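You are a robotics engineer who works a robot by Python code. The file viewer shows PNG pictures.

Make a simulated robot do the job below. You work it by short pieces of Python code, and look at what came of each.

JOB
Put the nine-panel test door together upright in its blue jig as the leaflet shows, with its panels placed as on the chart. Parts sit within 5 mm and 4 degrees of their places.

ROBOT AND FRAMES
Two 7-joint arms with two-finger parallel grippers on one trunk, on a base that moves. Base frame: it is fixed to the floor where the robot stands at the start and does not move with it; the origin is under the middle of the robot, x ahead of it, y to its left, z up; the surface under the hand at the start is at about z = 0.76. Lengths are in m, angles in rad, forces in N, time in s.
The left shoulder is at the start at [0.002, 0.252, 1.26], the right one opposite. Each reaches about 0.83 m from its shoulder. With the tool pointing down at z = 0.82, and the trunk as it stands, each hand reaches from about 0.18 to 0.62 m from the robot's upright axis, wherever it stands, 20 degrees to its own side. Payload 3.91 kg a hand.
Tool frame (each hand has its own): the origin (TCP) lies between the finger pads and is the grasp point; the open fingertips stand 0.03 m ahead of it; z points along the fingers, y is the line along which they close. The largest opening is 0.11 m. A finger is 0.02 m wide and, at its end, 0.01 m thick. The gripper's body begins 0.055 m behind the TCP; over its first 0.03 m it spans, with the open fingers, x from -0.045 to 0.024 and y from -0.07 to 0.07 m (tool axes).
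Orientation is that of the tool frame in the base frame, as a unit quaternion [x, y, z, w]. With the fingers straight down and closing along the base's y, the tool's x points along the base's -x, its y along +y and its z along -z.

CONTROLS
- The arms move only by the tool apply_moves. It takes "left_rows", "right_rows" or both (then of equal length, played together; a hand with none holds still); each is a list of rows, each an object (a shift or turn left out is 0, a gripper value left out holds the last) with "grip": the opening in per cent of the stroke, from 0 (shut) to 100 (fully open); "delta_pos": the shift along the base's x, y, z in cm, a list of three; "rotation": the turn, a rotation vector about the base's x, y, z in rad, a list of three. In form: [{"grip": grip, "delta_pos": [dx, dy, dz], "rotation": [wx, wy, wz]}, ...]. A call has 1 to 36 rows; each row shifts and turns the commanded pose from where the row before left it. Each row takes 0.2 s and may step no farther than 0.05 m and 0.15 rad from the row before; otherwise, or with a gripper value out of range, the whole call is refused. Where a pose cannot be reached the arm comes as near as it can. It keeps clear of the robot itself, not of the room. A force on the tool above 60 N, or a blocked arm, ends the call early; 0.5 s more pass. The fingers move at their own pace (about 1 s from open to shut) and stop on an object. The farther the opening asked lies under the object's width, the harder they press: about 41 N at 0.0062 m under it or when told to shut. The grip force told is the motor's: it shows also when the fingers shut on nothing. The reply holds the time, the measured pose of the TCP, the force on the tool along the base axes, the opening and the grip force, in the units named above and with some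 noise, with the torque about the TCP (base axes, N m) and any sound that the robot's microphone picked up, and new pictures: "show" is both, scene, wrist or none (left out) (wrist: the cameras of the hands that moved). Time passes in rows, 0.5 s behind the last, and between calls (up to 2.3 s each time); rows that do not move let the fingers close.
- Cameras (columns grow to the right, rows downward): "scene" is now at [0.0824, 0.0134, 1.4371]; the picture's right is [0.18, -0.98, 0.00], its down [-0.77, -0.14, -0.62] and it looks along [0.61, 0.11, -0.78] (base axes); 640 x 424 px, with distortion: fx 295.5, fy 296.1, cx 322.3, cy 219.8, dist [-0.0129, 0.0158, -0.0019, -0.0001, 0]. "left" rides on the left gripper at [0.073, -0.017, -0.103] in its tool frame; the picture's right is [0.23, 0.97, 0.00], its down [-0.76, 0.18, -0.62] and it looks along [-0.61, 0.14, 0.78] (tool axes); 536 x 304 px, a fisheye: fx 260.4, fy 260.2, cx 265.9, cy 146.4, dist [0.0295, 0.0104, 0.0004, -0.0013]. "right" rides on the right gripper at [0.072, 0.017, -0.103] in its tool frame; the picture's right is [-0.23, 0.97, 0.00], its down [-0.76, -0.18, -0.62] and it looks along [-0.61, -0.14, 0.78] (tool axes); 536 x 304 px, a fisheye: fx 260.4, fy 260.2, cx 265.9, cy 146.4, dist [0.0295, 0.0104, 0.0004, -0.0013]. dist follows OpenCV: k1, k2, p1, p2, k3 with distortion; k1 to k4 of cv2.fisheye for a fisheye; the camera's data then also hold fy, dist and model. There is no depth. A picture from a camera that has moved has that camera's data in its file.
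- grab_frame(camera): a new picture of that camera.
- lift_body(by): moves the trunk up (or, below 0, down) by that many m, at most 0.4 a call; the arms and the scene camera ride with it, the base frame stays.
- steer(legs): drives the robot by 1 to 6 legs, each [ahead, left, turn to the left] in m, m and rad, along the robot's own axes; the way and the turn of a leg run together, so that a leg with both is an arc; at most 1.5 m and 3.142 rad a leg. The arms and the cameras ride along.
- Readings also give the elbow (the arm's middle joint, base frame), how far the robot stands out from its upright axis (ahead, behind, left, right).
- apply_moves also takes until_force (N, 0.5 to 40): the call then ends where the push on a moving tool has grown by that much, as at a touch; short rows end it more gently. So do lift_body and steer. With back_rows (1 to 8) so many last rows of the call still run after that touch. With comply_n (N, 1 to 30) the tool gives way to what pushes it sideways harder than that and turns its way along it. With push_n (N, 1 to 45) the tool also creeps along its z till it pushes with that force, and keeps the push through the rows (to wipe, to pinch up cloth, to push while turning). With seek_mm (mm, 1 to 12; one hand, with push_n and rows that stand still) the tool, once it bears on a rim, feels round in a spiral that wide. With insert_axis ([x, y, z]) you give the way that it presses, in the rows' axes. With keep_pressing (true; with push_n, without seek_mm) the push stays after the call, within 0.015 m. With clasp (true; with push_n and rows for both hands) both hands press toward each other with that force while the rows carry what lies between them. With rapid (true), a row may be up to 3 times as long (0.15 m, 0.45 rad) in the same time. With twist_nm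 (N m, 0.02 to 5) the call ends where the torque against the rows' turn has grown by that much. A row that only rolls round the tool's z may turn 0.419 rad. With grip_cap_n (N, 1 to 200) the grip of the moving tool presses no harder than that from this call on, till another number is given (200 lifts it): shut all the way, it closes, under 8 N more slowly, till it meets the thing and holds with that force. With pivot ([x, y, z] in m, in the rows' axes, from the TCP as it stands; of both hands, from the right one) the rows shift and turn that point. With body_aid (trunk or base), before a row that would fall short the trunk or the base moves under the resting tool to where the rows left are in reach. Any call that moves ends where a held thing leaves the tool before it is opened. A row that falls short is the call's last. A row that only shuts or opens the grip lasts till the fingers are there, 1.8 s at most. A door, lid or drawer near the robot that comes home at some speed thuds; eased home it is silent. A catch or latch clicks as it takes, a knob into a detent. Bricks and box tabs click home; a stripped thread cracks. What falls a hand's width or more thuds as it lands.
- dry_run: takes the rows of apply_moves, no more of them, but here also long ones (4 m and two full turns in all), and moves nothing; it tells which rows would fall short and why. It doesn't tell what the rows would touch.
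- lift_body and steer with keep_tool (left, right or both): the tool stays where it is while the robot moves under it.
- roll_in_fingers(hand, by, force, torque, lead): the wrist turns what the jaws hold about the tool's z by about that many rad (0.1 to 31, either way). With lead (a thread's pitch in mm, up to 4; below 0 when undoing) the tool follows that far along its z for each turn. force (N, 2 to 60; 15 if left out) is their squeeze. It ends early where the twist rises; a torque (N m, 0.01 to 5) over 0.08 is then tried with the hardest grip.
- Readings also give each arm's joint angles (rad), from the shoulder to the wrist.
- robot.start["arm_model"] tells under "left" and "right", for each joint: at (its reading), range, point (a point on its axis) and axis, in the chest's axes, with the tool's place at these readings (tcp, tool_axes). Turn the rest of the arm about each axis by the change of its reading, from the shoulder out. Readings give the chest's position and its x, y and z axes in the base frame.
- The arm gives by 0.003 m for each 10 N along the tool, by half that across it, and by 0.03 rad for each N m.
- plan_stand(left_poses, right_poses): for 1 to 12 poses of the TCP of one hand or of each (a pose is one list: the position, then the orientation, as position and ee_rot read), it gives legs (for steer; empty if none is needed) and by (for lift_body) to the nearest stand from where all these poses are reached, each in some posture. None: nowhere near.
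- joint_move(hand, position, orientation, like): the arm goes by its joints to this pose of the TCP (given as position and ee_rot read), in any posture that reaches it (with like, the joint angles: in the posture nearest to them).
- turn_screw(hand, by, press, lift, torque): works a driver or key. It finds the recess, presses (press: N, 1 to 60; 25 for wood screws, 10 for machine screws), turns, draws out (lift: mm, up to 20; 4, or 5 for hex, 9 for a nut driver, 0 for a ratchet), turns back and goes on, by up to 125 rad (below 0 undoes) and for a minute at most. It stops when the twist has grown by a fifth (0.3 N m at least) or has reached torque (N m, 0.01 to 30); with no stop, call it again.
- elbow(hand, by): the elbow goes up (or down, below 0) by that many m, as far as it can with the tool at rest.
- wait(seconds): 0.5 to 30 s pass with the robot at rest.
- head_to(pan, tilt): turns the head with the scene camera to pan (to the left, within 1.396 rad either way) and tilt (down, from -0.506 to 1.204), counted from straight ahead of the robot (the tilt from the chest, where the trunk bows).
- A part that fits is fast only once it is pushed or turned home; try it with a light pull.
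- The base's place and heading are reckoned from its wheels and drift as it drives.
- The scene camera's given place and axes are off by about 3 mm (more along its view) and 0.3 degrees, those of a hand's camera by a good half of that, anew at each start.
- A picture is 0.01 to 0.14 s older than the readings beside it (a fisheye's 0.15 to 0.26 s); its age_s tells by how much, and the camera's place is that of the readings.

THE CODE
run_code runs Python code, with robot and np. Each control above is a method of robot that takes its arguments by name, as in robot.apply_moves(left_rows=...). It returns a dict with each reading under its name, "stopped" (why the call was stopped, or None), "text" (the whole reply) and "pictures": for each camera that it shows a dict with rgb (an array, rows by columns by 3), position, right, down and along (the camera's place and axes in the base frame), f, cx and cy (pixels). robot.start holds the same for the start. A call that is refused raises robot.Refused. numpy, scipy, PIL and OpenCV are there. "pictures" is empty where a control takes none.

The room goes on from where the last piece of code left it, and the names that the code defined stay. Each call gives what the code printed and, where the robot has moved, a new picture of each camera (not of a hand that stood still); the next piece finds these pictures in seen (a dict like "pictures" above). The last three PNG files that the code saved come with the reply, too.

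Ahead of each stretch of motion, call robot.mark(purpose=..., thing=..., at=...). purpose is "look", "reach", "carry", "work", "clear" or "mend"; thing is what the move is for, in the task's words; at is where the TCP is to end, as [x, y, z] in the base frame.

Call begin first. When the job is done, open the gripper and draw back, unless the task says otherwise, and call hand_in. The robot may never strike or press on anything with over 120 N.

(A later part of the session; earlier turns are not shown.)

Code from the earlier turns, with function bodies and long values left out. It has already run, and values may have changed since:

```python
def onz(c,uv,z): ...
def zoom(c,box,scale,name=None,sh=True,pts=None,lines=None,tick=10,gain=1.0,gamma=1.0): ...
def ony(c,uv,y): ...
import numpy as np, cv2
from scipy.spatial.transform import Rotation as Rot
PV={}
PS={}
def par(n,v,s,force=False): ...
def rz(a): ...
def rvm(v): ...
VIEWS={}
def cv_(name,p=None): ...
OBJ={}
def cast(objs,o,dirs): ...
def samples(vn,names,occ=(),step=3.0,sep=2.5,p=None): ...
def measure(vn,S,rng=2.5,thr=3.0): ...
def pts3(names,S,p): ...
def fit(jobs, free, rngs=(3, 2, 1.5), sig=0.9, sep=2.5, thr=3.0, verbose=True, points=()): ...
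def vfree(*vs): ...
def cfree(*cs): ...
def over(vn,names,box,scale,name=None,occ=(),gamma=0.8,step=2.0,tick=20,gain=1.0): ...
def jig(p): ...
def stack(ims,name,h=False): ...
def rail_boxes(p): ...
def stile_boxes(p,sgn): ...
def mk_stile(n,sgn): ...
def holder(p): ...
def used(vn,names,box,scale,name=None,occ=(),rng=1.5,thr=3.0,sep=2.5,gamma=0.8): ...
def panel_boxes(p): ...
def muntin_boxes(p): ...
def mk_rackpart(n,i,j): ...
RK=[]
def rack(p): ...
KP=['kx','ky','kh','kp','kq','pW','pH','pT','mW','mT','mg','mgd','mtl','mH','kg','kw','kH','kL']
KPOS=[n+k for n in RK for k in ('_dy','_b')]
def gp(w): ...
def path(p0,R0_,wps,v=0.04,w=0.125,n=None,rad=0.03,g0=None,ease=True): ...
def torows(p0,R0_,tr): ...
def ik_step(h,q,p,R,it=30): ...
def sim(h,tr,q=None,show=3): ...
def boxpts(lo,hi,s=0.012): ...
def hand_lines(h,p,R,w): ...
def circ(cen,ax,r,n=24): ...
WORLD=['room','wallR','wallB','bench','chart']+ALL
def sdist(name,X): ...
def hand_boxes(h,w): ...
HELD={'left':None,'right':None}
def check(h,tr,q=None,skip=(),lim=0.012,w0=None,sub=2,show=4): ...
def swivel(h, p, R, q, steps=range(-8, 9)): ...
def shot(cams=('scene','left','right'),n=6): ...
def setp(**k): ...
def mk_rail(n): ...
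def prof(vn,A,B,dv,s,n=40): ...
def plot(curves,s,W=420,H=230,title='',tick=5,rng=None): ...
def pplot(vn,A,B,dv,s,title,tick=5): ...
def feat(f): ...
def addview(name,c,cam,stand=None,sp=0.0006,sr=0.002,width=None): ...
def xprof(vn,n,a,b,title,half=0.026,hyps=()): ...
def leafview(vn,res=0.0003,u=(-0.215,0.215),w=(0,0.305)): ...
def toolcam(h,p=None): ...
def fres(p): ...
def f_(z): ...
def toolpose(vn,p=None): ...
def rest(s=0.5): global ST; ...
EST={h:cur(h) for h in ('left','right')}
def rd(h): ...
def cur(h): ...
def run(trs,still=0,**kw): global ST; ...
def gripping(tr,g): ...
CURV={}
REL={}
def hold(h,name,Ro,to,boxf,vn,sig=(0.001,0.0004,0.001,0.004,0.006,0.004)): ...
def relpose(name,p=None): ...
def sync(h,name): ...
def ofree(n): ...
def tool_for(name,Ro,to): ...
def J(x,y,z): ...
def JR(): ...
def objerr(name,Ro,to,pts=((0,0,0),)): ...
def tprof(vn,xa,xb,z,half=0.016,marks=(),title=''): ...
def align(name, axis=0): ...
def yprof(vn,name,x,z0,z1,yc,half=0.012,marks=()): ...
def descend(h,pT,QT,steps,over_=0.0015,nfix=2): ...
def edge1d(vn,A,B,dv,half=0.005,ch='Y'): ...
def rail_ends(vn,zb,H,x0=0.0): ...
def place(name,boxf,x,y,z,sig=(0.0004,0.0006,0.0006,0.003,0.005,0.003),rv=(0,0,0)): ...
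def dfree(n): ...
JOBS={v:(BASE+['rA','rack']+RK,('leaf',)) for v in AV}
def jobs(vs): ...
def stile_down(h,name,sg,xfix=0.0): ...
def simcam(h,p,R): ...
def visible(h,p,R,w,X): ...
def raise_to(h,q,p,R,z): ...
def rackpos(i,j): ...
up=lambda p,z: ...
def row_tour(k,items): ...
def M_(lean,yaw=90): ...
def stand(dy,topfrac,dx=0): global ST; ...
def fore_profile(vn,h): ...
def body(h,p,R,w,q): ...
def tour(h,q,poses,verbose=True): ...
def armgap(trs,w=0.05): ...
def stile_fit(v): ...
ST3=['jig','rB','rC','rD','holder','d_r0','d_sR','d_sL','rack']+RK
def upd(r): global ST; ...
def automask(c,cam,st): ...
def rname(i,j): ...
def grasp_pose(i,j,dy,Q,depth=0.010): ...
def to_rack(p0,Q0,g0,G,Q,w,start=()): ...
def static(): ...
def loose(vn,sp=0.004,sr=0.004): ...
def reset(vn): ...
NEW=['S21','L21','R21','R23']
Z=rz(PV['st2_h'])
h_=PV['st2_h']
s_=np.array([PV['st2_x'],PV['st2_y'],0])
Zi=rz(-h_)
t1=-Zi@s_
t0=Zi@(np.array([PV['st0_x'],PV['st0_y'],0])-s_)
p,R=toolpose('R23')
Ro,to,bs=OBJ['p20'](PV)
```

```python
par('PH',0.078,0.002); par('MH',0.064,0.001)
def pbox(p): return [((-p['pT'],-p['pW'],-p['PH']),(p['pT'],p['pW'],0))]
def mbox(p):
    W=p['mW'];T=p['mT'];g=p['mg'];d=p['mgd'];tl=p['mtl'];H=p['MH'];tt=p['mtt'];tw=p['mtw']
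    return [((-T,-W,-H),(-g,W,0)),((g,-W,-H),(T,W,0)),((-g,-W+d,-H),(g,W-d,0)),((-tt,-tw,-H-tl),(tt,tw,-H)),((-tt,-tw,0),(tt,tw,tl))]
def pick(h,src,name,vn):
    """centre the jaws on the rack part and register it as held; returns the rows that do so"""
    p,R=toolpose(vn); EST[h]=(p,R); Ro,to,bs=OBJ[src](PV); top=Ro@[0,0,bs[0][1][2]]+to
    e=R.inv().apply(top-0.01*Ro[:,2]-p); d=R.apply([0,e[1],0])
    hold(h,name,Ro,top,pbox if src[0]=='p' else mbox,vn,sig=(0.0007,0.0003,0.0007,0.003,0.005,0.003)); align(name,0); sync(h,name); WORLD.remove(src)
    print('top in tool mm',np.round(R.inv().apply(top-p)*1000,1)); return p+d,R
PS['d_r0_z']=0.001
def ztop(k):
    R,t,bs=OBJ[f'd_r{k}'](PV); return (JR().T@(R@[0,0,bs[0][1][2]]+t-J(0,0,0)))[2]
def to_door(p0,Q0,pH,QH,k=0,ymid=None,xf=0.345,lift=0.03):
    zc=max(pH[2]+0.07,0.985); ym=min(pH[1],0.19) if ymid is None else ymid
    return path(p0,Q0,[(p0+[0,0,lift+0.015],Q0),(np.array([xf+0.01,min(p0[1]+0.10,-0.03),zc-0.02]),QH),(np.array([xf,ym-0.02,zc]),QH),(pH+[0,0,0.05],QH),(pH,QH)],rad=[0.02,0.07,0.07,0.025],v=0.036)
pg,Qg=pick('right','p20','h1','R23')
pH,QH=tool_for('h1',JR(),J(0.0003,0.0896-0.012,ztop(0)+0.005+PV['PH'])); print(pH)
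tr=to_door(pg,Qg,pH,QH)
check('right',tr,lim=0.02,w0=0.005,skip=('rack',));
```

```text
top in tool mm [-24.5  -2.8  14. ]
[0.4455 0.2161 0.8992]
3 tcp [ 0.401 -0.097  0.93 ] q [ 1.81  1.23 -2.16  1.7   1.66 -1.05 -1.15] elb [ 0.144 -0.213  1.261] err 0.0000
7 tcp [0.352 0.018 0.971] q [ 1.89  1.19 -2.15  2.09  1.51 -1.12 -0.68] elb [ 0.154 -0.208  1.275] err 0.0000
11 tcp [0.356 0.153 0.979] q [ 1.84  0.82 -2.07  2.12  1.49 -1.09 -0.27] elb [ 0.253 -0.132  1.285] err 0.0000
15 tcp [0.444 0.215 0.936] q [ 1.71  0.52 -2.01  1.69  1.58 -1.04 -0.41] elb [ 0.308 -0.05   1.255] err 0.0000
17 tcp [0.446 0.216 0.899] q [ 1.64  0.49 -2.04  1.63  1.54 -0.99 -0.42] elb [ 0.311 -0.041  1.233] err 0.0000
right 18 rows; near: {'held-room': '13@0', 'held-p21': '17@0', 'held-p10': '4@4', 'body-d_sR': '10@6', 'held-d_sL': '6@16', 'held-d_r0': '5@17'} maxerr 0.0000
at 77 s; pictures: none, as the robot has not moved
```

```python
def to_door(p0,Q0,pH,QH,ymid=None,xf=0.338,zc=None):
    zc=zc or max(pH[2]+0.07,0.985); ym=min(pH[1]-0.02,0.185) if ymid is None else ymid
    return path(p0,Q0,[(p0+[0,0,0.115],Q0),(np.array([min(xf,p0[0]),max(p0[1]+0.04,-0.09),max(zc-0.01,p0[2]+0.125)]),QH),(np.array([xf,ym,zc]),QH),(pH+[0,0,0.055],QH),(pH,QH)],rad=[0.04,0.06,0.06,0.03],v=0.038)
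tr=to_door(pg,Qg,pH,QH)
out=check('right',tr,lim=0.02,w0=0.005,skip=('rack',),show=0)
```

```text
right 20 rows; near: {'held-room': '14@0', 'held-p21': '17@0', 'held-d_sL': '6@18', 'held-d_r0': '5@19'} maxerr 0.0000
at 77 s; pictures: none, as the robot has not moved
```

```python
run({'right':[(pg,Qg,gp(0.016)),(pg,Qg,0)]})
robot.mark(purpose='carry',thing='walnut panel into the bottom row, left',at=list(pH+[0,0.012,-0.015]))
tr=to_door(*cur('right'),pH,QH)
run({'right':tr},still=4); v=shot(); CURV['right']=v[2]
fit([(v[2],static(),('leaf','h1'))],vfree(v[2]),rngs=(4,3,2))
stack([over(v[2],static()+['h1'],(130,0,420,200),4.5)],'a.png');
```

```text
t 77.7 stopped: None {}
right p [ 0.4369 -0.1415  0.8575] dp mm [-0.1  0.2  0.1] dr mrad [ 1.2 -1.1 -0.8] F [-0.4, 0.2, 0.7] T [0.01, 0.03, 0.0] w 0.0049 41.7 q [1.578, 1.066, -2.128, 1.306, 1.834, -0.913, -1.424] elb [0.1861, -0.1848, 1.2284]
t 82.6 stopped: None {'left_mean force': [0.29, -0.09, 0.14], 'right_mean force': [-0.07, -0.03, -0.29]}
right p [0.4463 0.216  0.8994] dp mm [ 0.8 -0.1  0.2] dr mrad [1.2 0.4 1.2] F [-0.1, 0.3, -1.2] T [0.01, -0.01, 0.01] w 0.0049 41.1 q [1.627, 0.501, -2.016, 1.623, 1.532, -1.007, -0.426] elb [0.3117, -0.0384, 1.2302]
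['S24', 'L24', 'R24']
R24:367/0.26
at 83 s; pictures: scene, right, a.png
```

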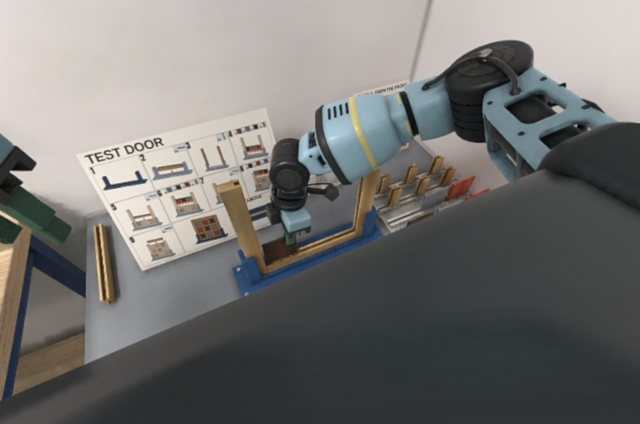

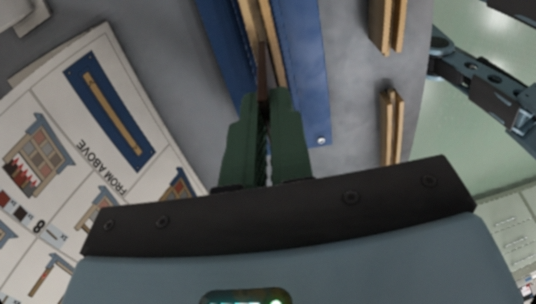

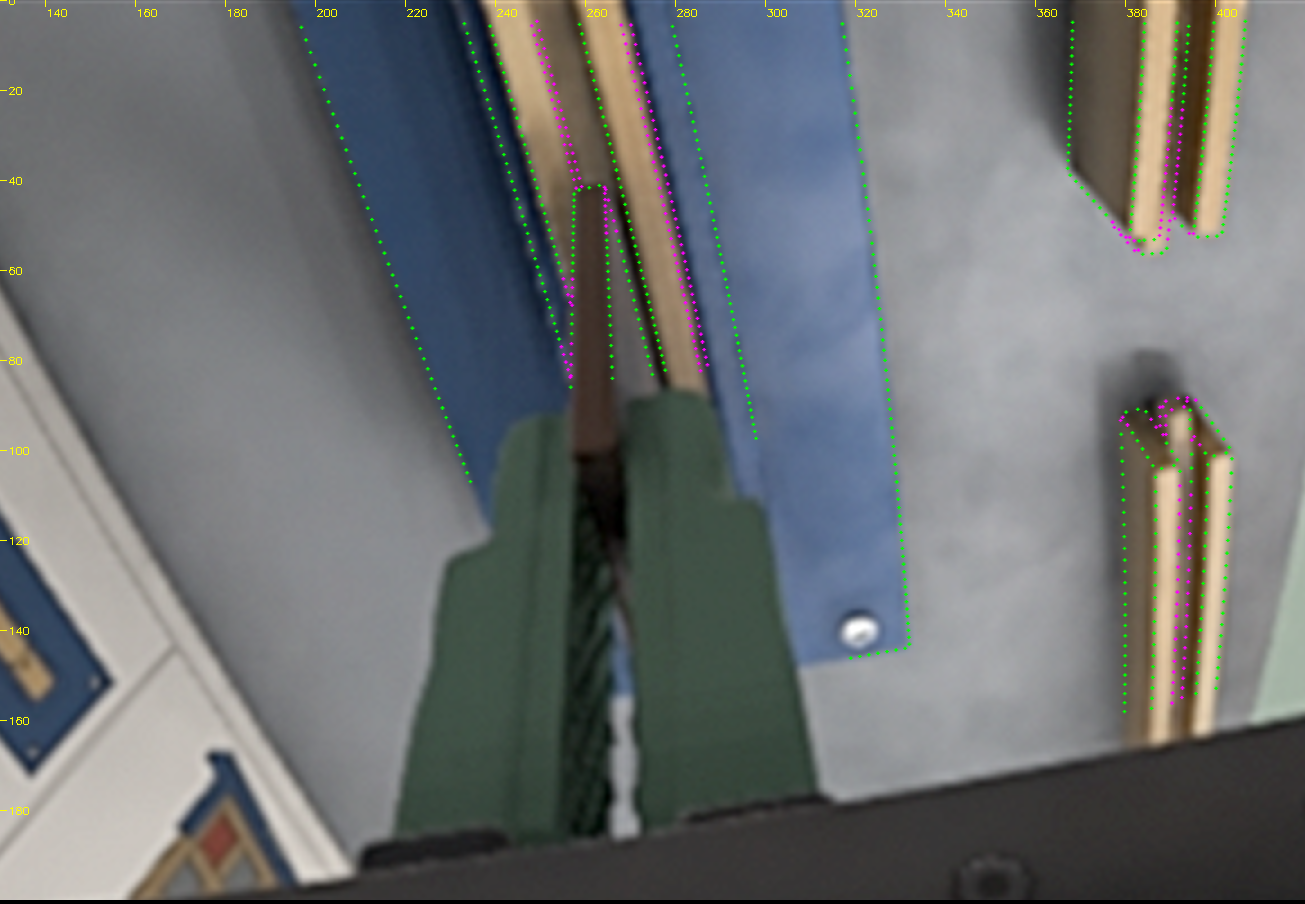

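```python
def relerr(name,ref,pts):
    R,t,_=OBJ[name](PV); Rr,tr_,_=OBJ[ref](PV)
    print(name,'in',ref,'rot',np.round(Rot.from_matrix(Rr.T@R).as_rotvec()*1000,1),[np.round(Rr.T@(R@np.array(a)+t-tr_)*1000,2) for a in pts])
fit([(k,static()+['h1'],('leaf',)) for k in v],vfree(*v)+ofree('h1')+dfree('d_r0')+['PH','rg','rgd'],rngs=(2,1.5),sep=2.0)
print(np.round([PV[a]*1000 for a in vfree(v[2])],1))
relerr('h1','d_r0',[(0,-PV['pW'],-PV['PH']),(0,PV['pW'],-PV['PH']),(0,PV['pW'],0)])
stack([over(v[2],static()+['h1'],(232,0,300,105),8,step=3),zoom(cv_(v[2]),(232,0,300,105),8,gamma=0.7,sh=False)],'a.png',h=True);
```

```text
S24:505/0.18 L24:307/0.16 R24:440/0.24
h1_t0=0.1(0.5); h1_t1=0.1(0.2); h1_t2=0.2(0.7); h1_r0=-2.3(2.3); h1_r1=0.1(4.7); h1_r2=-0.1(2.0); d_r0_x=0.2(0.2); d_r0_y=-0.0(0.6); d_r0_z=0.6(0.7); d_r0_a=0.0(0.1); d_r0_b=0.0(0.1); d_r0_h=-0.3(1.8); PH=79.0(1.5); rg=3.9(0.1); rgd=10.9(0.7)
[ 0.7  0.8 -0.1 -0.8 -0.9  1.6]
h1 in d_r0 rot [-0.5  3.1  0.9] [array([ 0.94, 38.25, 39.12]), array([  0.87, 115.94,  39.08]), array([  1.11, 115.98, 118.04])]
at 83 s; pictures: a.png
```

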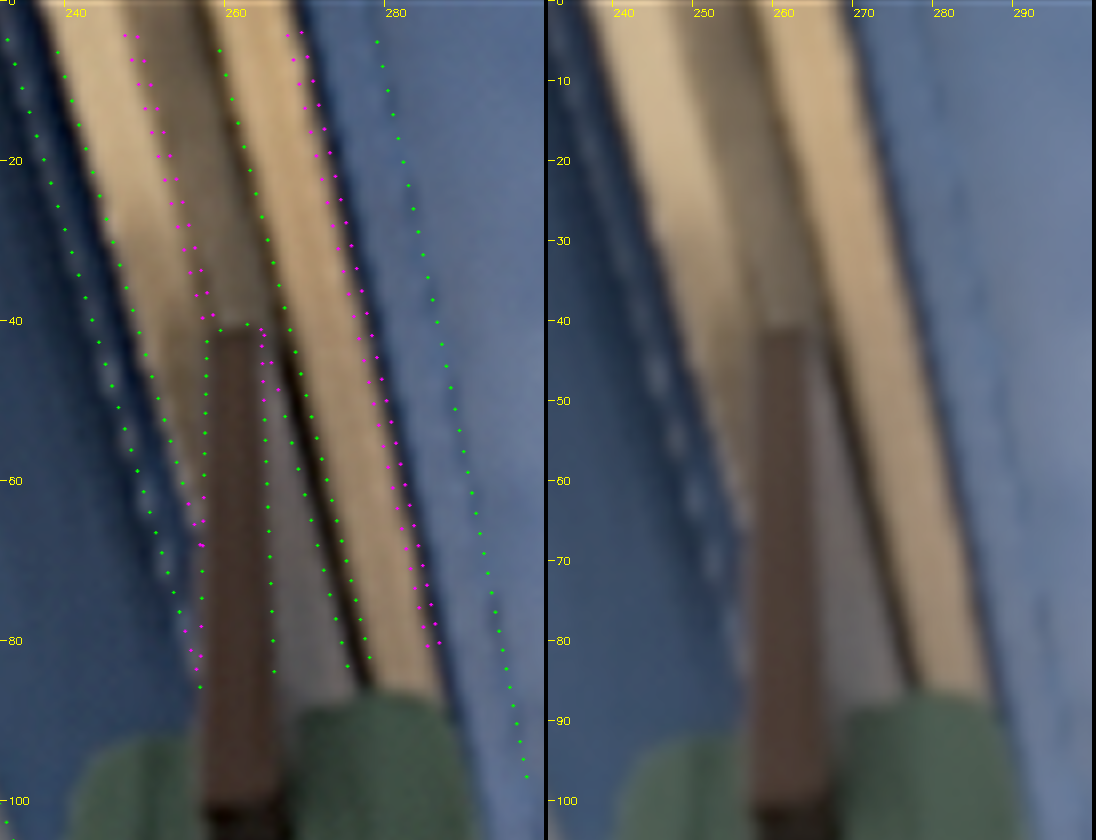

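```python
def objpath(h,name,Ro,pts,nfix=1):
    """pts: list of (world position of the part's origin, mm per row); turn error is taken out in the first rows"""
    p0,Q0=cur(h); Rr,pr=relpose(name); t0=p0+Q0.apply(pr); QT=Rot.from_matrix(Ro@Rr.T); dr=(QT*Q0.inv()).as_rotvec(); tr=[]; a=t0
    for b,st in pts:
        b=np.array(b); n=max(1,int(np.ceil(np.linalg.norm(b-a)/(st/1000)-1e-6)))
        for s in np.arange(1,n+1)/n:
            Q=Rot.from_rotvec(dr*min(1,(len(tr)+1)/nfix))*Q0; tr.append((a+s*(b-a)-Q.apply(pr),Q,None))
        a=b
    return tr
def on(ref,x,y,z):
    R,t,bs=OBJ[ref](PV); return R@np.array([x,y,bs[0][1][2]+z])+t
EST['right']=toolpose(v[2]); H=PV['PH']; Rr0=OBJ['d_r0'](PV)[0]
y0=0.0772; y1=0.0896
tr=objpath('right','h1',Rr0,[(on('d_r0',0,y0+0.0005,H+0.0022),2),(on('d_r0',0,y0+0.002,H-0.004),2.2),(on('d_r0',0,y1,H-0.0065),2.2),(on('d_r0',0,y1,H-0.015),1.5)])
r=run({'right':tr},until_force=4); print(len(tr)); rest(0.5); v=shot(); CURV['right']=v[2]
fit([(v[2],static(),('leaf','h1'))],vfree(v[2]),rngs=(4,3,2),verbose=False)
fit([(k,static()+['h1'],('leaf',)) for k in v],vfree(*v)+ofree('h1'),rngs=(2,1.5),sep=2.0)
relerr('h1','d_r0',[(0,-PV['pW'],-PV['PH']),(0,PV['pW'],-PV['PH']),(0,PV['pW'],0)]); print(rd('right')[0],toolpose(v[2])[0])
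stack([over(v[2],static()+['h1'],(232,0,300,105),6,step=3),over(v[0],static()+['h1'],(235,205,335,290),7)],'a.png',h=True);
```

```text
t 85.7 stopped: stopped in row 13 (right hand): the force on the tool changed by as much as was asked; the commanded pose now lies on the row's line, as far along as the tool got {'stopped in row 13 (right hand)': "the force on the tool changed by as much as was asked; the commanded pose now lies on the row's line, as far along as the tool got"}
right p [0.4444 0.2275 0.8891] dp mm [-1.2 -0.6  8.2] dr mrad [1.1 2.6 1.9] F [-1.1, 0.1, -0.2] T [0.0, 0.04, 0.02] w 0.0049 41.2 q [1.62, 0.461, -2.033, 1.6, 1.529, -0.984, -0.401] elb [0.3176, -0.0322, 1.2254]
15
['S25', 'L25', 'R25']
S25:506/0.16 L25:304/0.17 R25:386/0.20
h1_t0=-0.1(0.5); h1_t1=0.0(0.2); h1_t2=0.1(0.7); h1_r0=-0.3(2.6); h1_r1=-0.0(4.7); h1_r2=0.1(2.0)
h1 in d_r0 rot [-2.6  2.  -0.1] [array([-0.29, 50.86, 28.51]), array([ -0.29, 128.55,  28.31]), array([ -0.13, 128.76, 107.27])]
[0.4445 0.2274 0.8891] [0.4455 0.2283 0.8885]
at 86 s; pictures: scene, right, a.png
```

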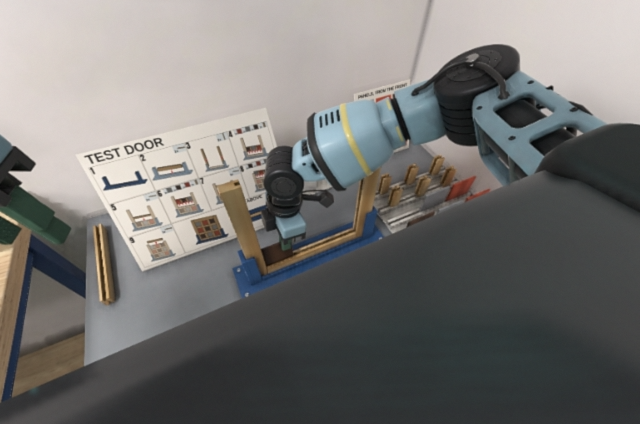

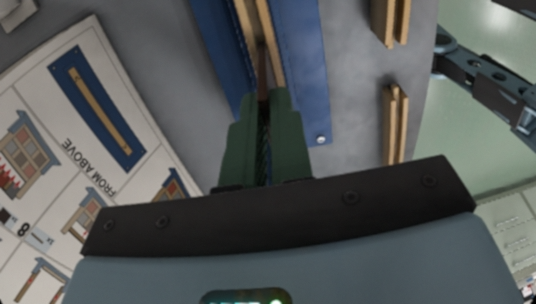

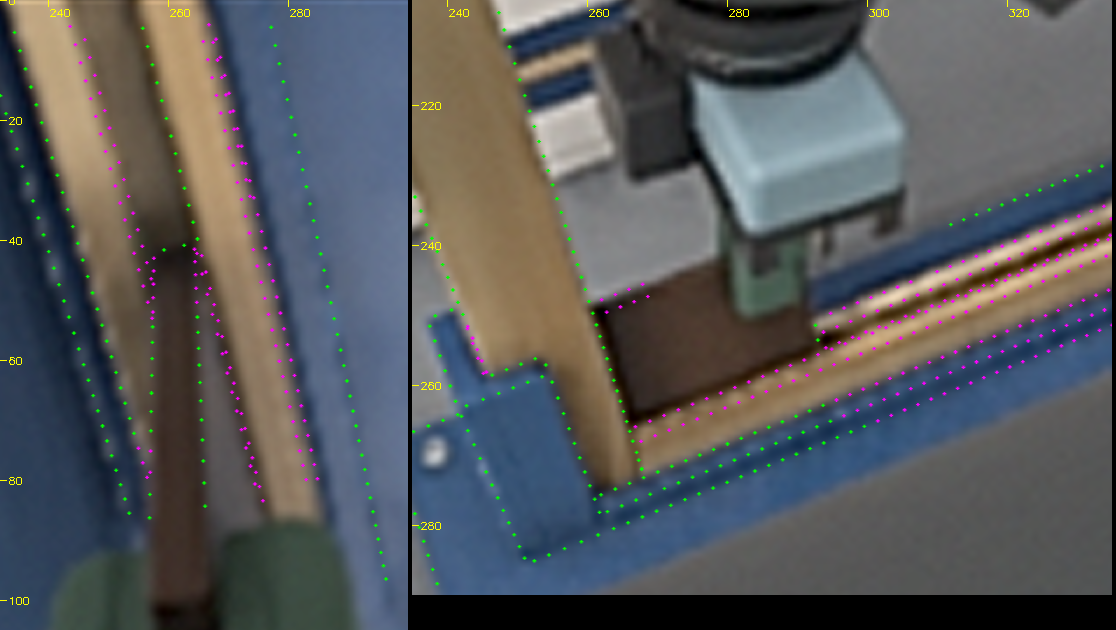

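```python
def release(h,name,dname,sig=(0.0008,0.0006,0.0004,0.003,0.012,0.012)):
    R,t,_=OBJ[name](PV); Rj=JR(); loc=Rj.T@(t-J(0,0,0)); rv=Rot.from_matrix(Rj.T@R).as_rotvec()
    if abs(rv[2])>1.5: rv=Rot.from_matrix(Rj.T@R@rz(np.pi)).as_rotvec()
    place(dname,REL[name][2],*loc,sig=sig,rv=(0,0,rv[2])); HELD[h]=None; print(dname,np.round(loc*1000,1))
def to_rack(p0,Q0,w0,G,Q,w,xf=0.338,zc=None,ymid=None,out=0.05):
    zc=zc or max(p0[2]+0.07,0.975); ym=min(p0[1],0.185) if ymid is None else ymid
    wps=[(p0-out*0.3*Q0.apply([0,0,1])+[0,0,out*0.7],Q0,gp(w0)),(np.array([xf,ym,zc]),Q0,gp(w0)),(np.array([min(xf,G[0]),max(G[1]+0.05,-0.10),min(zc,1.0)]),Q,gp(w)),(G+[0,0,0.07],Q,gp(w)),(G,Q,gp(w))]
    return [(p0,Q0,gp(w0))]+path(p0,Q0,wps,g0=gp(w0),rad=[0.025,0.06,0.06,0.035],v=0.038)
def arrive(G,src):
    v=shot(('right',)); vn=v[0]
    fit([(vn,static(),('leaf',))],vfree(vn),rngs=(5,3),sep=4,verbose=False)
    fit([(vn,static(),('leaf',))],vfree(vn)+[src+'_dy',src+'_b'],rngs=(2,1.5))
    print(np.round([PV[a]*1000 for a in vfree(vn)],1),np.round((toolpose(vn)[0]-G)*1000,1)); return vn
setp(rgd=0.008,PH=0.0795)
release('right','h1','d_p00'); EST['right']=toolpose(v[2])
QR=M_(28); G=grasp_pose(0,2,0.027,QR); print(G)
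tr=to_rack(*cur('right'),0.02,G,QR,0.022)
check('right',tr,lim=0.025,w0=0.02,show=5);
```

```text
d_p00 [  0.1  89.9 108. ]
[ 0.3259 -0.268   0.8537]
4 tcp [0.389 0.205 0.958] q [ 1.78  0.62 -2.03  1.94  1.51 -1.06 -0.24] elb [ 0.293 -0.08   1.271] err 0.0000
9 tcp [0.333 0.06  0.975] q [ 1.95  0.95 -2.21  2.21  1.38 -1.29 -0.29] elb [ 0.22  -0.164  1.297] err 0.0000
14 tcp [ 0.326 -0.121  0.967] q [ 2.07  1.25 -2.44  2.12  1.09 -1.47 -0.6 ] elb [ 0.132 -0.218  1.284] err 0.0000
19 tcp [ 0.326 -0.268  0.894] q [ 1.97  1.37 -2.54  1.72  1.01 -1.12 -0.93] elb [ 0.096 -0.231  1.26 ] err 0.0000
21 tcp [ 0.326 -0.268  0.854] q [ 1.84  1.27 -2.56  1.64  1.01 -0.99 -0.83] elb [ 0.126 -0.221  1.252] err 0.0000
right 22 rows; near: {'body-d_sL': '19@0', 'finger-d_p00': '7@0', 'finger-p02': '8@20', 'finger-p01': '13@21', 'finger-p12': '24@21'} maxerr 0.0000
at 86 s; pictures: none, as the robot has not moved
```

```python
robot.mark(purpose='reach',thing='cherry panel (bottom row, right)',at=list(G))
run({'right':tr},still=4); vn=arrive(G,'p02')
over(vn,static(),(100,0,450,200),2.6,'a.png')
pg,Qg=pick('right','p02','h2',vn)
pH,QH=tool_for('h2',Rr0,on('d_r0',0,-0.0896+0.011,0.005+PV['PH'])); print(pH)
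tr=to_door(pg,Qg,pH,QH,ymid=0.16)
out=check('right',tr,lim=0.03,w0=0.005,skip=('rack',),show=5)
```

```text
t 91.7 stopped: None {'left_mean force': [0.27, 0.4, 0.14], 'right_mean force': [0.13, -0.14, 0.06]}
right p [ 0.3248 -0.2665  0.8538] dp mm [-1.1  1.5  0.1] dr mrad [ 3.2 -4.5  2.1] F [-0.5, 0.3, 0.4] T [0.0, 0.0, 0.04] w 0.0219 0.0 q [1.569, 1.342, -2.203, 1.634, 0.948, -1.068, -0.904] elb [0.1031, -0.2258, 1.2321]
['R26']
R26:835/0.25
p02_dy=0.0(0.3); p02_b=1.7(1.3)
[ 0.7  1.1 -1.1 -1.9  1.5 -0.9] [-0.8  0.3  0.4]
top in tool mm [28.5 -0.9 24.3]
[0.4446 0.1222 0.8979]
4 tcp [ 0.326 -0.23   0.971] q [ 1.81  1.51 -2.07  1.93  1.   -1.45 -1.01] elb [ 0.056 -0.237  1.252] err 0.0000
9 tcp [ 0.328 -0.044  0.98 ] q [ 1.76  1.14 -2.04  2.2   1.13 -1.67 -0.44] elb [ 0.173 -0.197  1.258] err 0.0000
14 tcp [0.344 0.133 0.982] q [ 1.67  0.59 -1.91  2.07  1.36 -1.76 -0.05] elb [ 0.298 -0.068  1.245] err 0.0000
19 tcp [0.445 0.122 0.911] q [ 1.56  0.48 -1.95  1.6   1.26 -1.6  -0.35] elb [ 0.311 -0.033  1.211] err 0.0000
20 tcp [0.445 0.122 0.898] q [ 1.54  0.47 -1.96  1.57  1.24 -1.58 -0.35] elb [ 0.311 -0.03   1.204] err 0.0000
right 21 rows; near: {'held-room': '12@0', 'finger-p01': '14@0', 'held-p01': '18@0', 'held-d_sR': '5@19', 'held-jig': '24@19', 'wrist-d_sL': '25@19', 'held-d_r0': '5@20', 'fore-d_sR': '28@20'} maxerr 0.0000
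at 92 s; pictures: scene, right, a.png
```

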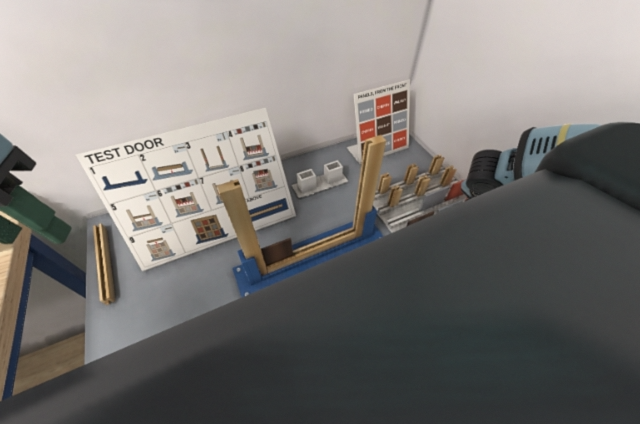

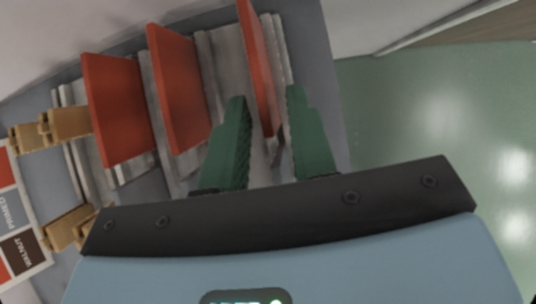

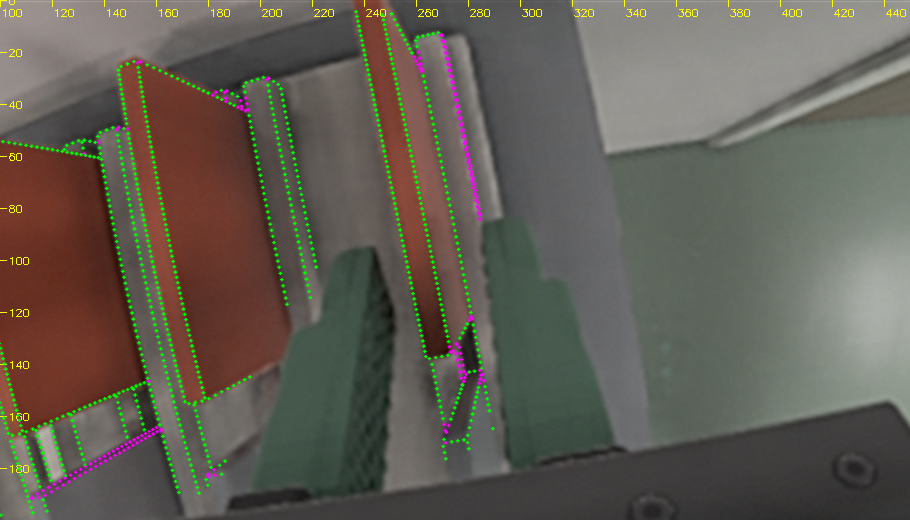

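```python
print('wall foot',onz(cv_(vn),[(335,58),(370,53.5),(440,46)],0.0))
def hover(name,ref,pts,free=(),cams=('scene','right'),h='right'):
    v=shot(cams); vh=[k for k in v if VIEWS[k]['cam']==h][0]; CURV[h]=vh
    fit([(vh,static(),('leaf',name))],vfree(vh),rngs=(4,3),sep=3,verbose=False)
    fit([(k,static()+[name],('leaf',)) for k in v],vfree(*v)+ofree(name)+list(free),rngs=(2,1.5),sep=2.0)
    print(np.round([PV[a]*1000 for a in vfree(vh)],1),np.round((toolpose(vh)[0]-rd(h)[0])*1000,1)); relerr(name,ref,pts); EST[h]=toolpose(vh); return v
def ppts(): return [(0,-PV['pW'],-PV['PH']),(0,PV['pW'],-PV['PH']),(0,0,0)]
run({'right':[(pg,Qg,gp(0.016)),(pg,Qg,0)]})
robot.mark(purpose='carry',thing='cherry panel into the bottom row, right',at=list(pH+[0,-0.011,-0.013]))
tr=to_door(*cur('right'),pH,QH,ymid=0.16)
run({'right':tr},still=4); v=hover('h2','d_r0',ppts(),free=dfree('d_sR')+dfree('d_p00'))
stack([over(v[1],static()+['h2'],(170,0,350,200),4),zoom(cv_(v[1]),(200,0,320,200),4,gamma=0.7)],'a.png',h=True);
```

```text
wall foot [[ 0.1326 -0.3924  0.    ]
 [-0.0048 -0.3884  0.    ]
 [-0.3144 -0.3837 -0.    ]]
t 92.7 stopped: None {}
right p [ 0.3248 -0.2681  0.8515] dp mm [-1.1 -0.4 -2.6] dr mrad [ 1.5 -5.5 -0.8] F [0.8, 0.2, 0.1] T [-0.01, -0.03, 0.0] w 0.0048 41.1 q [1.566, 1.34, -2.203, 1.632, 0.948, -1.065, -0.902] elb [0.102, -0.2286, 1.2314]
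t 97.8 stopped: None {'left_mean force': [0.05, -0.15, -0.23], 'right_mean force': [-0.14, 0.13, -0.16]}
right p [0.4456 0.1212 0.8977] dp mm [ 1.  -1.  -0.2] dr mrad [ 2.9 -4.5  2.4] F [0.8, 0.2, 0.1] T [0.04, 0.03, 0.03] w 0.0048 41.3 q [1.55, 0.464, -1.965, 1.576, 1.246, -1.573, -0.344] elb [0.3128, -0.0294, 1.2033]
['S27', 'R27']
S27:423/0.16 R27:669/0.21
h2_t0=0.4(0.6); h2_t1=0.1(0.1); h2_t2=-0.1(0.7); h2_r0=-5.7(1.9); h2_r1=1.4(4.8); h2_r2=-0.0(1.8); d_sR_x=-0.4(0.2); d_sR_y=-140.2(0.5); d_sR_z=-0.0(0.3); d_sR_a=-0.3(2.0); d_sR_b=0.1(1.9); d_sR_h=1.7(9.2); d_p00_x=0.1(0.8); d_p00_y=89.9(0.5); d_p00_z=108.0(0.4); d_p00_a=0.1(3.0); d_p00_b=-0.4(11.9); d_p00_h=-0.2(12.0)
[-0.5  0.7  1.2 -3.1  0.9  0.7] [0.1 1.4 0.4]
h2 in d_r0 rot [-1.8  2.  -0. ] [array([   0.77, -117.56,   41.23]), array([  0.77, -39.86,  41.09]), array([  0.94, -78.57, 120.66])]
at 98 s; pictures: scene, right, a.png
```

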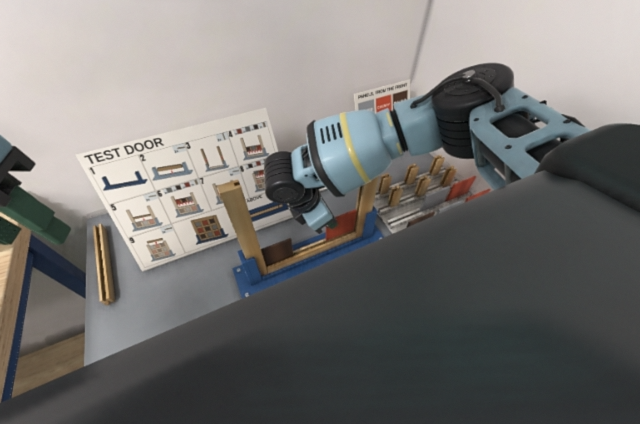

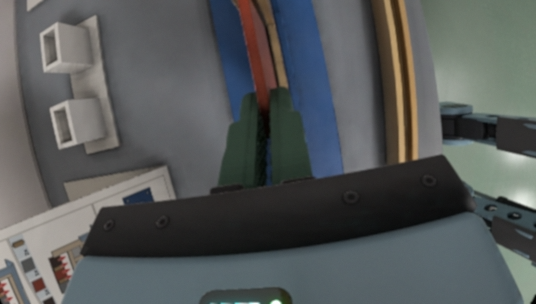

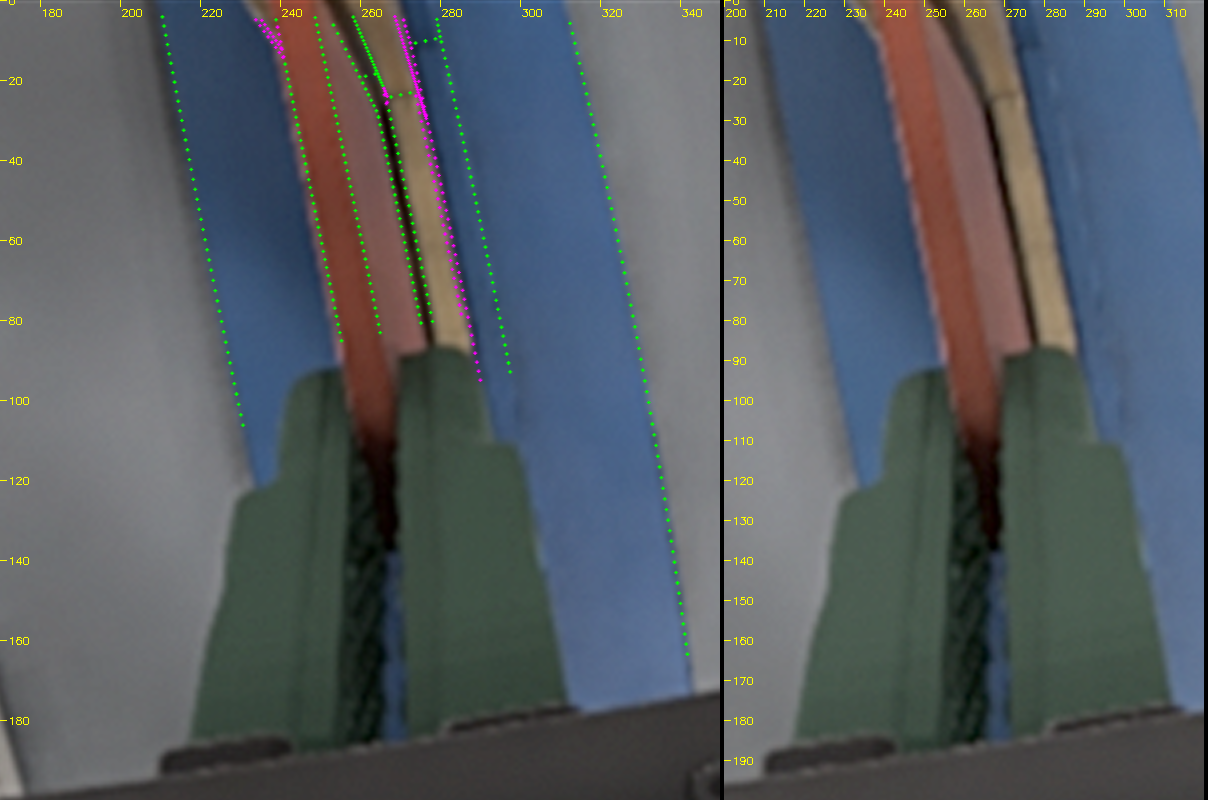

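```python
def side_insert(name,ref,y1,x=0.0,h='right'):
    R,t,_=OBJ[name](PV); Rr,tr_,_=OBJ[ref](PV); y0=(Rr.T@(t-tr_))[1]; H=PV['PH']; sg=np.sign(y1-y0)
    Ro=Rr if (Rr.T@R)[0,0]>0 else Rr@rz(np.pi)
    return objpath(h,name,Ro,[(on(ref,x,y0+sg*0.0004,H+0.0022),2.2),(on(ref,x,y0+sg*0.002,H-0.0035),2.2),(on(ref,x,y1,H-0.0055),2.2),(on(ref,x,y1,H-0.0125),1.4)])
tr=side_insert('h2','d_r0',-0.0896,-0.0003)
check('right',tr,lim=0.03,skip=('d_r0','jig'),show=0)
r=run({'right':tr},until_force=4); print(len(tr)); rest(0.5); v=hover('h2','d_r0',ppts())
stack([over(v[1],static()+['h2'],(215,0,305,110),5),over(v[0],static()+['h2'],(290,175,400,275),5.5)],'a.png',h=True);
```

```text
right 15 rows; near: {'fore-d_sR': '18@14', 'held-d_sR': '-0@6', 'wrist-d_sL': '25@0'} maxerr 0.0000
t 101.4 stopped: stopped in row 15 (right hand): the force on the tool changed by as much as was asked; the commanded pose now lies on the row's line, as far along as the tool got {'stopped in row 15 (right hand)': "the force on the tool changed by as much as was asked; the commanded pose now lies on the row's line, as far along as the tool got"}
right p [0.4429 0.1104 0.8832] dp mm [-1.5 -1.2  3. ] dr mrad [-1.3  3.3 -1. ] F [0.1, 0.0, 0.3] T [0.01, 0.02, -0.01] w 0.0048 40.7 q [1.525, 0.483, -1.976, 1.567, 1.218, -1.546, -0.354] elb [0.31, -0.035, 1.2002]
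15
['S28', 'R28']
S28:425/0.17 R28:703/0.26
h2_t0=0.0(0.7); h2_t1=0.1(0.1); h2_t2=-0.0(0.7); h2_r0=-0.7(2.8); h2_r1=-0.1(5.0); h2_r2=0.4(1.9)
[ 0.3  0.1  0.1 -1.2 -0.   0.7] [1.2 0.4 0.8]
h2 in d_r0 rot [ 1.6 -2.1  2.2] [array([  -0.16, -128.86,   26.67]), array([ -0.33, -51.17,  26.79]), array([ -0.41, -90.15, 106.23])]
at 102 s; pictures: scene, right, a.png
```

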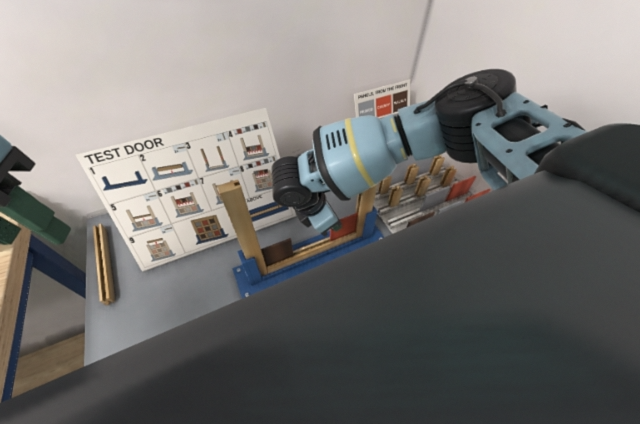

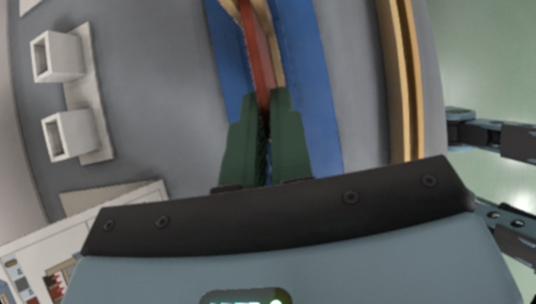

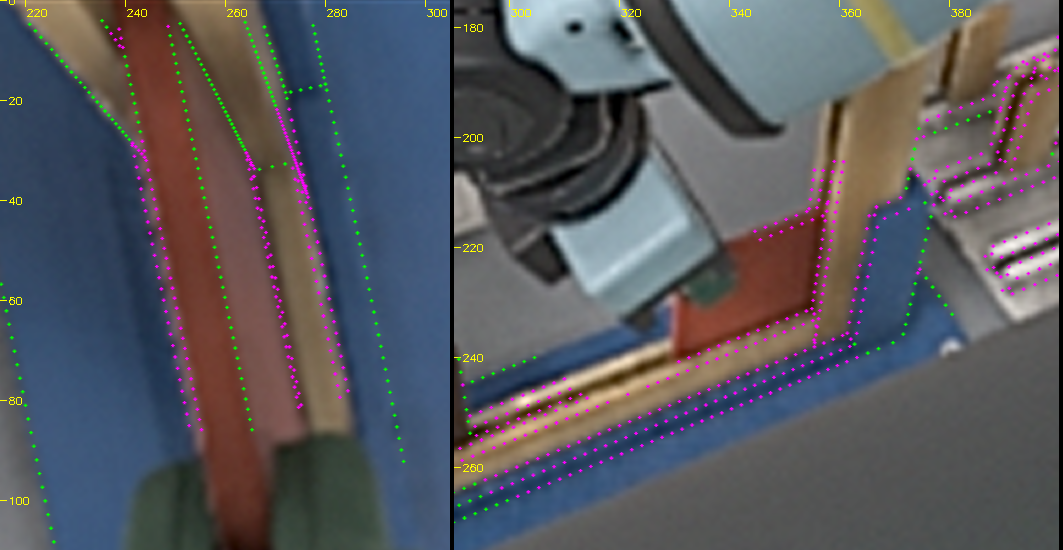

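```python
release('right','h2','d_p02')
Qm=M_(22); G=grasp_pose(3,1,0,Qm,depth=0.012); print(G)
tr=to_rack(*cur('right'),0.02,G,Qm,0.036,ymid=0.15)
check('right',tr,lim=0.025,w0=0.02,show=0);
```

```text
d_p02 [ -0.2 -90.2 106.8]
[ 0.4915 -0.2035  0.8504]
right 21 rows; near: {'fore-d_sR': '18@0', 'finger-d_p02': '7@2', 'finger-m31': '8@19', 'finger-m41': '9@20', 'finger-p21': '17@20'} maxerr 0.0000
at 102 s; pictures: none, as the robot has not moved
```

```python
robot.mark(purpose='reach',thing='muntin (bottom row, right)',at=list(G))
run({'right':tr},still=4); vn=arrive(G,'m31')
over(vn,static(),(100,0,450,200),2.6,'a.png')
pg,Qg=pick('right','m31','h3',vn)
def mH(): return PV['MH']+PV['mtl']
pH,QH=tool_for('h3',Rr0,on('d_r0',0,-0.0448+0.011,0.005+mH())); print(pH)
tr=to_door(pg,Qg,pH,QH,ymid=0.17)
out=check('right',tr,lim=0.03,w0=0.02,skip=('rack',),show=0)
```

```text
t 107.2 stopped: None {'left_mean force': [-0.02, -0.18, 0.12], 'right_mean force': [0.44, -0.2, -0.3]}
right p [ 0.4909 -0.2035  0.8486] dp mm [-0.6 -0.  -1.8] dr mrad [-1.7 -4.1 -5.3] F [0.7, -0.3, 0.5] T [-0.03, 0.0, 0.01] w 0.0363 0.0 q [1.464, 0.878, -2.002, 1.063, 1.318, -1.08, -1.161] elb [0.2307, -0.1449, 1.1946]
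['R29']
R29:890/0.23
m31_dy=-0.1(0.2); m31_b=-3.3(1.6)
[ 1.3  0.6  0.9 -3.   0.5 -0.3] [-0.7  0.7 -1. ]
top in tool mm [ 5.4 -0.5  8.2]
[0.4448 0.1386 0.8878]
right 22 rows; near: {'held-room': '18@0', 'finger-p21': '24@0', 'finger-m41': '18@0', 'body-d_sR': '23@9', 'held-d_p02': '5@20', 'wrist-d_sL': '26@20', 'finger-d_p02': '9@20', 'held-d_r0': '5@21', 'fore-d_sR': '25@21', 'held-jig': '29@21'} maxerr 0.0000
at 107 s; pictures: scene, right, a.png
```

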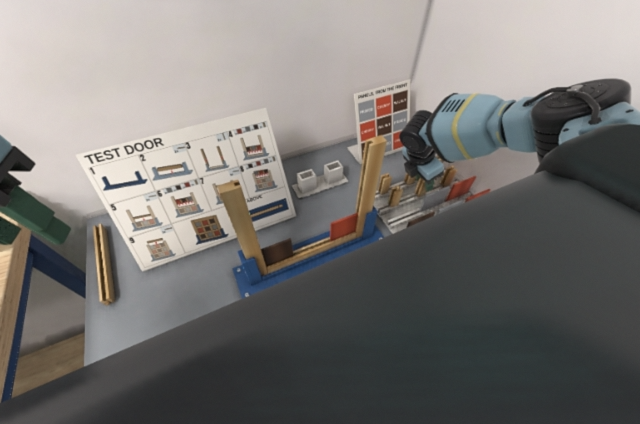

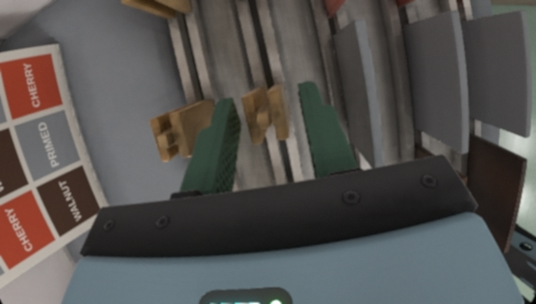

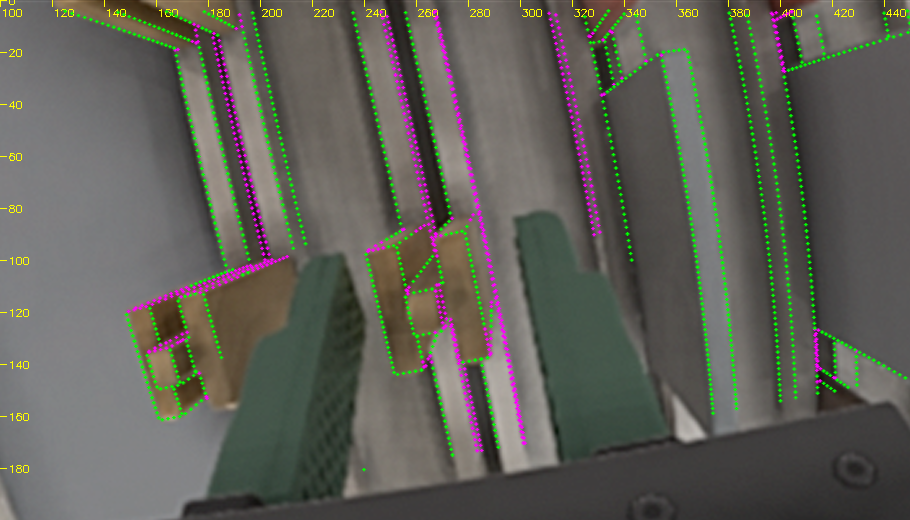

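```python
def mpts(): return [(0,0,-mH()),(0,0,0)]
run({'right':[(pg,Qg,gp(0.03)),(pg,Qg,0)]})
robot.mark(purpose='carry',thing='muntin into the bottom row, right',at=list(pH+[0,-0.011,-0.013]))
tr=to_door(*cur('right'),pH,QH,ymid=0.17)
run({'right':tr},still=4); v=hover('h3','d_r0',mpts(),free=dfree('d_p02')+dfree('d_p00'))
relerr('d_p02','d_r0',[(0,PV['pW'],-PV['PH']),(0,PV['pW'],0)])
stack([over(v[1],static()+['h3'],(210,0,320,150),5.5),zoom(cv_(v[1]),(210,0,320,150),5.5,gamma=0.7)],'a.png',h=True);
```

```text
t 108.2 stopped: None {}
right p [ 0.491  -0.2046  0.8498] dp mm [-0.3 -1.8  0.4] dr mrad [-0.6  0.4 -2. ] F [-0.5, -0.5, -0.1] T [-0.02, 0.01, 0.02] w 0.0191 40.5 q [1.463, 0.874, -2.002, 1.056, 1.319, -1.08, -1.166] elb [0.2325, -0.1453, 1.1944]
t 113.5 stopped: None {'left_mean force': [0.08, 0.12, -0.06], 'right_mean force': [-0.1, 0.13, 0.02]}
right p [0.4451 0.1387 0.8873] dp mm [ 0.3  0.1 -0.5] dr mrad [ 2.4 -1.9 -1.2] F [-0.4, 0.1, 0.2] T [0.0, 0.02, 0.01] w 0.019 41.3 q [1.529, 0.473, -1.944, 1.571, 1.265, -1.487, -0.353] elb [0.31, -0.0334, 1.1984]
['S30', 'R30']
S30:438/0.18 R30:643/0.25
h3_t0=-0.2(0.4); h3_t1=-0.0(0.1); h3_t2=-0.2(0.6); h3_r0=-0.1(2.9); h3_r1=-0.5(4.0); h3_r2=-0.1(2.0); d_p02_x=-0.1(0.2); d_p02_y=-90.1(0.3); d_p02_z=106.9(0.4); d_p02_a=0.2(2.9); d_p02_b=0.0(11.3); d_p02_h=3.9(7.6); d_p00_x=0.1(0.8); d_p00_y=89.9(0.5); d_p00_z=108.0(0.4); d_p00_a=0.1(3.0); d_p00_b=-0.4(11.9); d_p00_h=-0.2(12.0)
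[ 0.8  0.7  0.3 -1.9  2.1 -0.8] [ 0.6 -0.7  0.9]
h3 in d_r0 rot [ 1.4  0.5 -0.3] [array([  0.85, -33.99,  41.22]), array([  0.88, -34.09, 113.09])]
d_p02 in d_r0 rot [0.2 0.  4.2] [array([ -0.44, -51.24,  26.79]), array([ -0.43, -51.25, 106.29])]
at 114 s; pictures: scene, right, a.png
```

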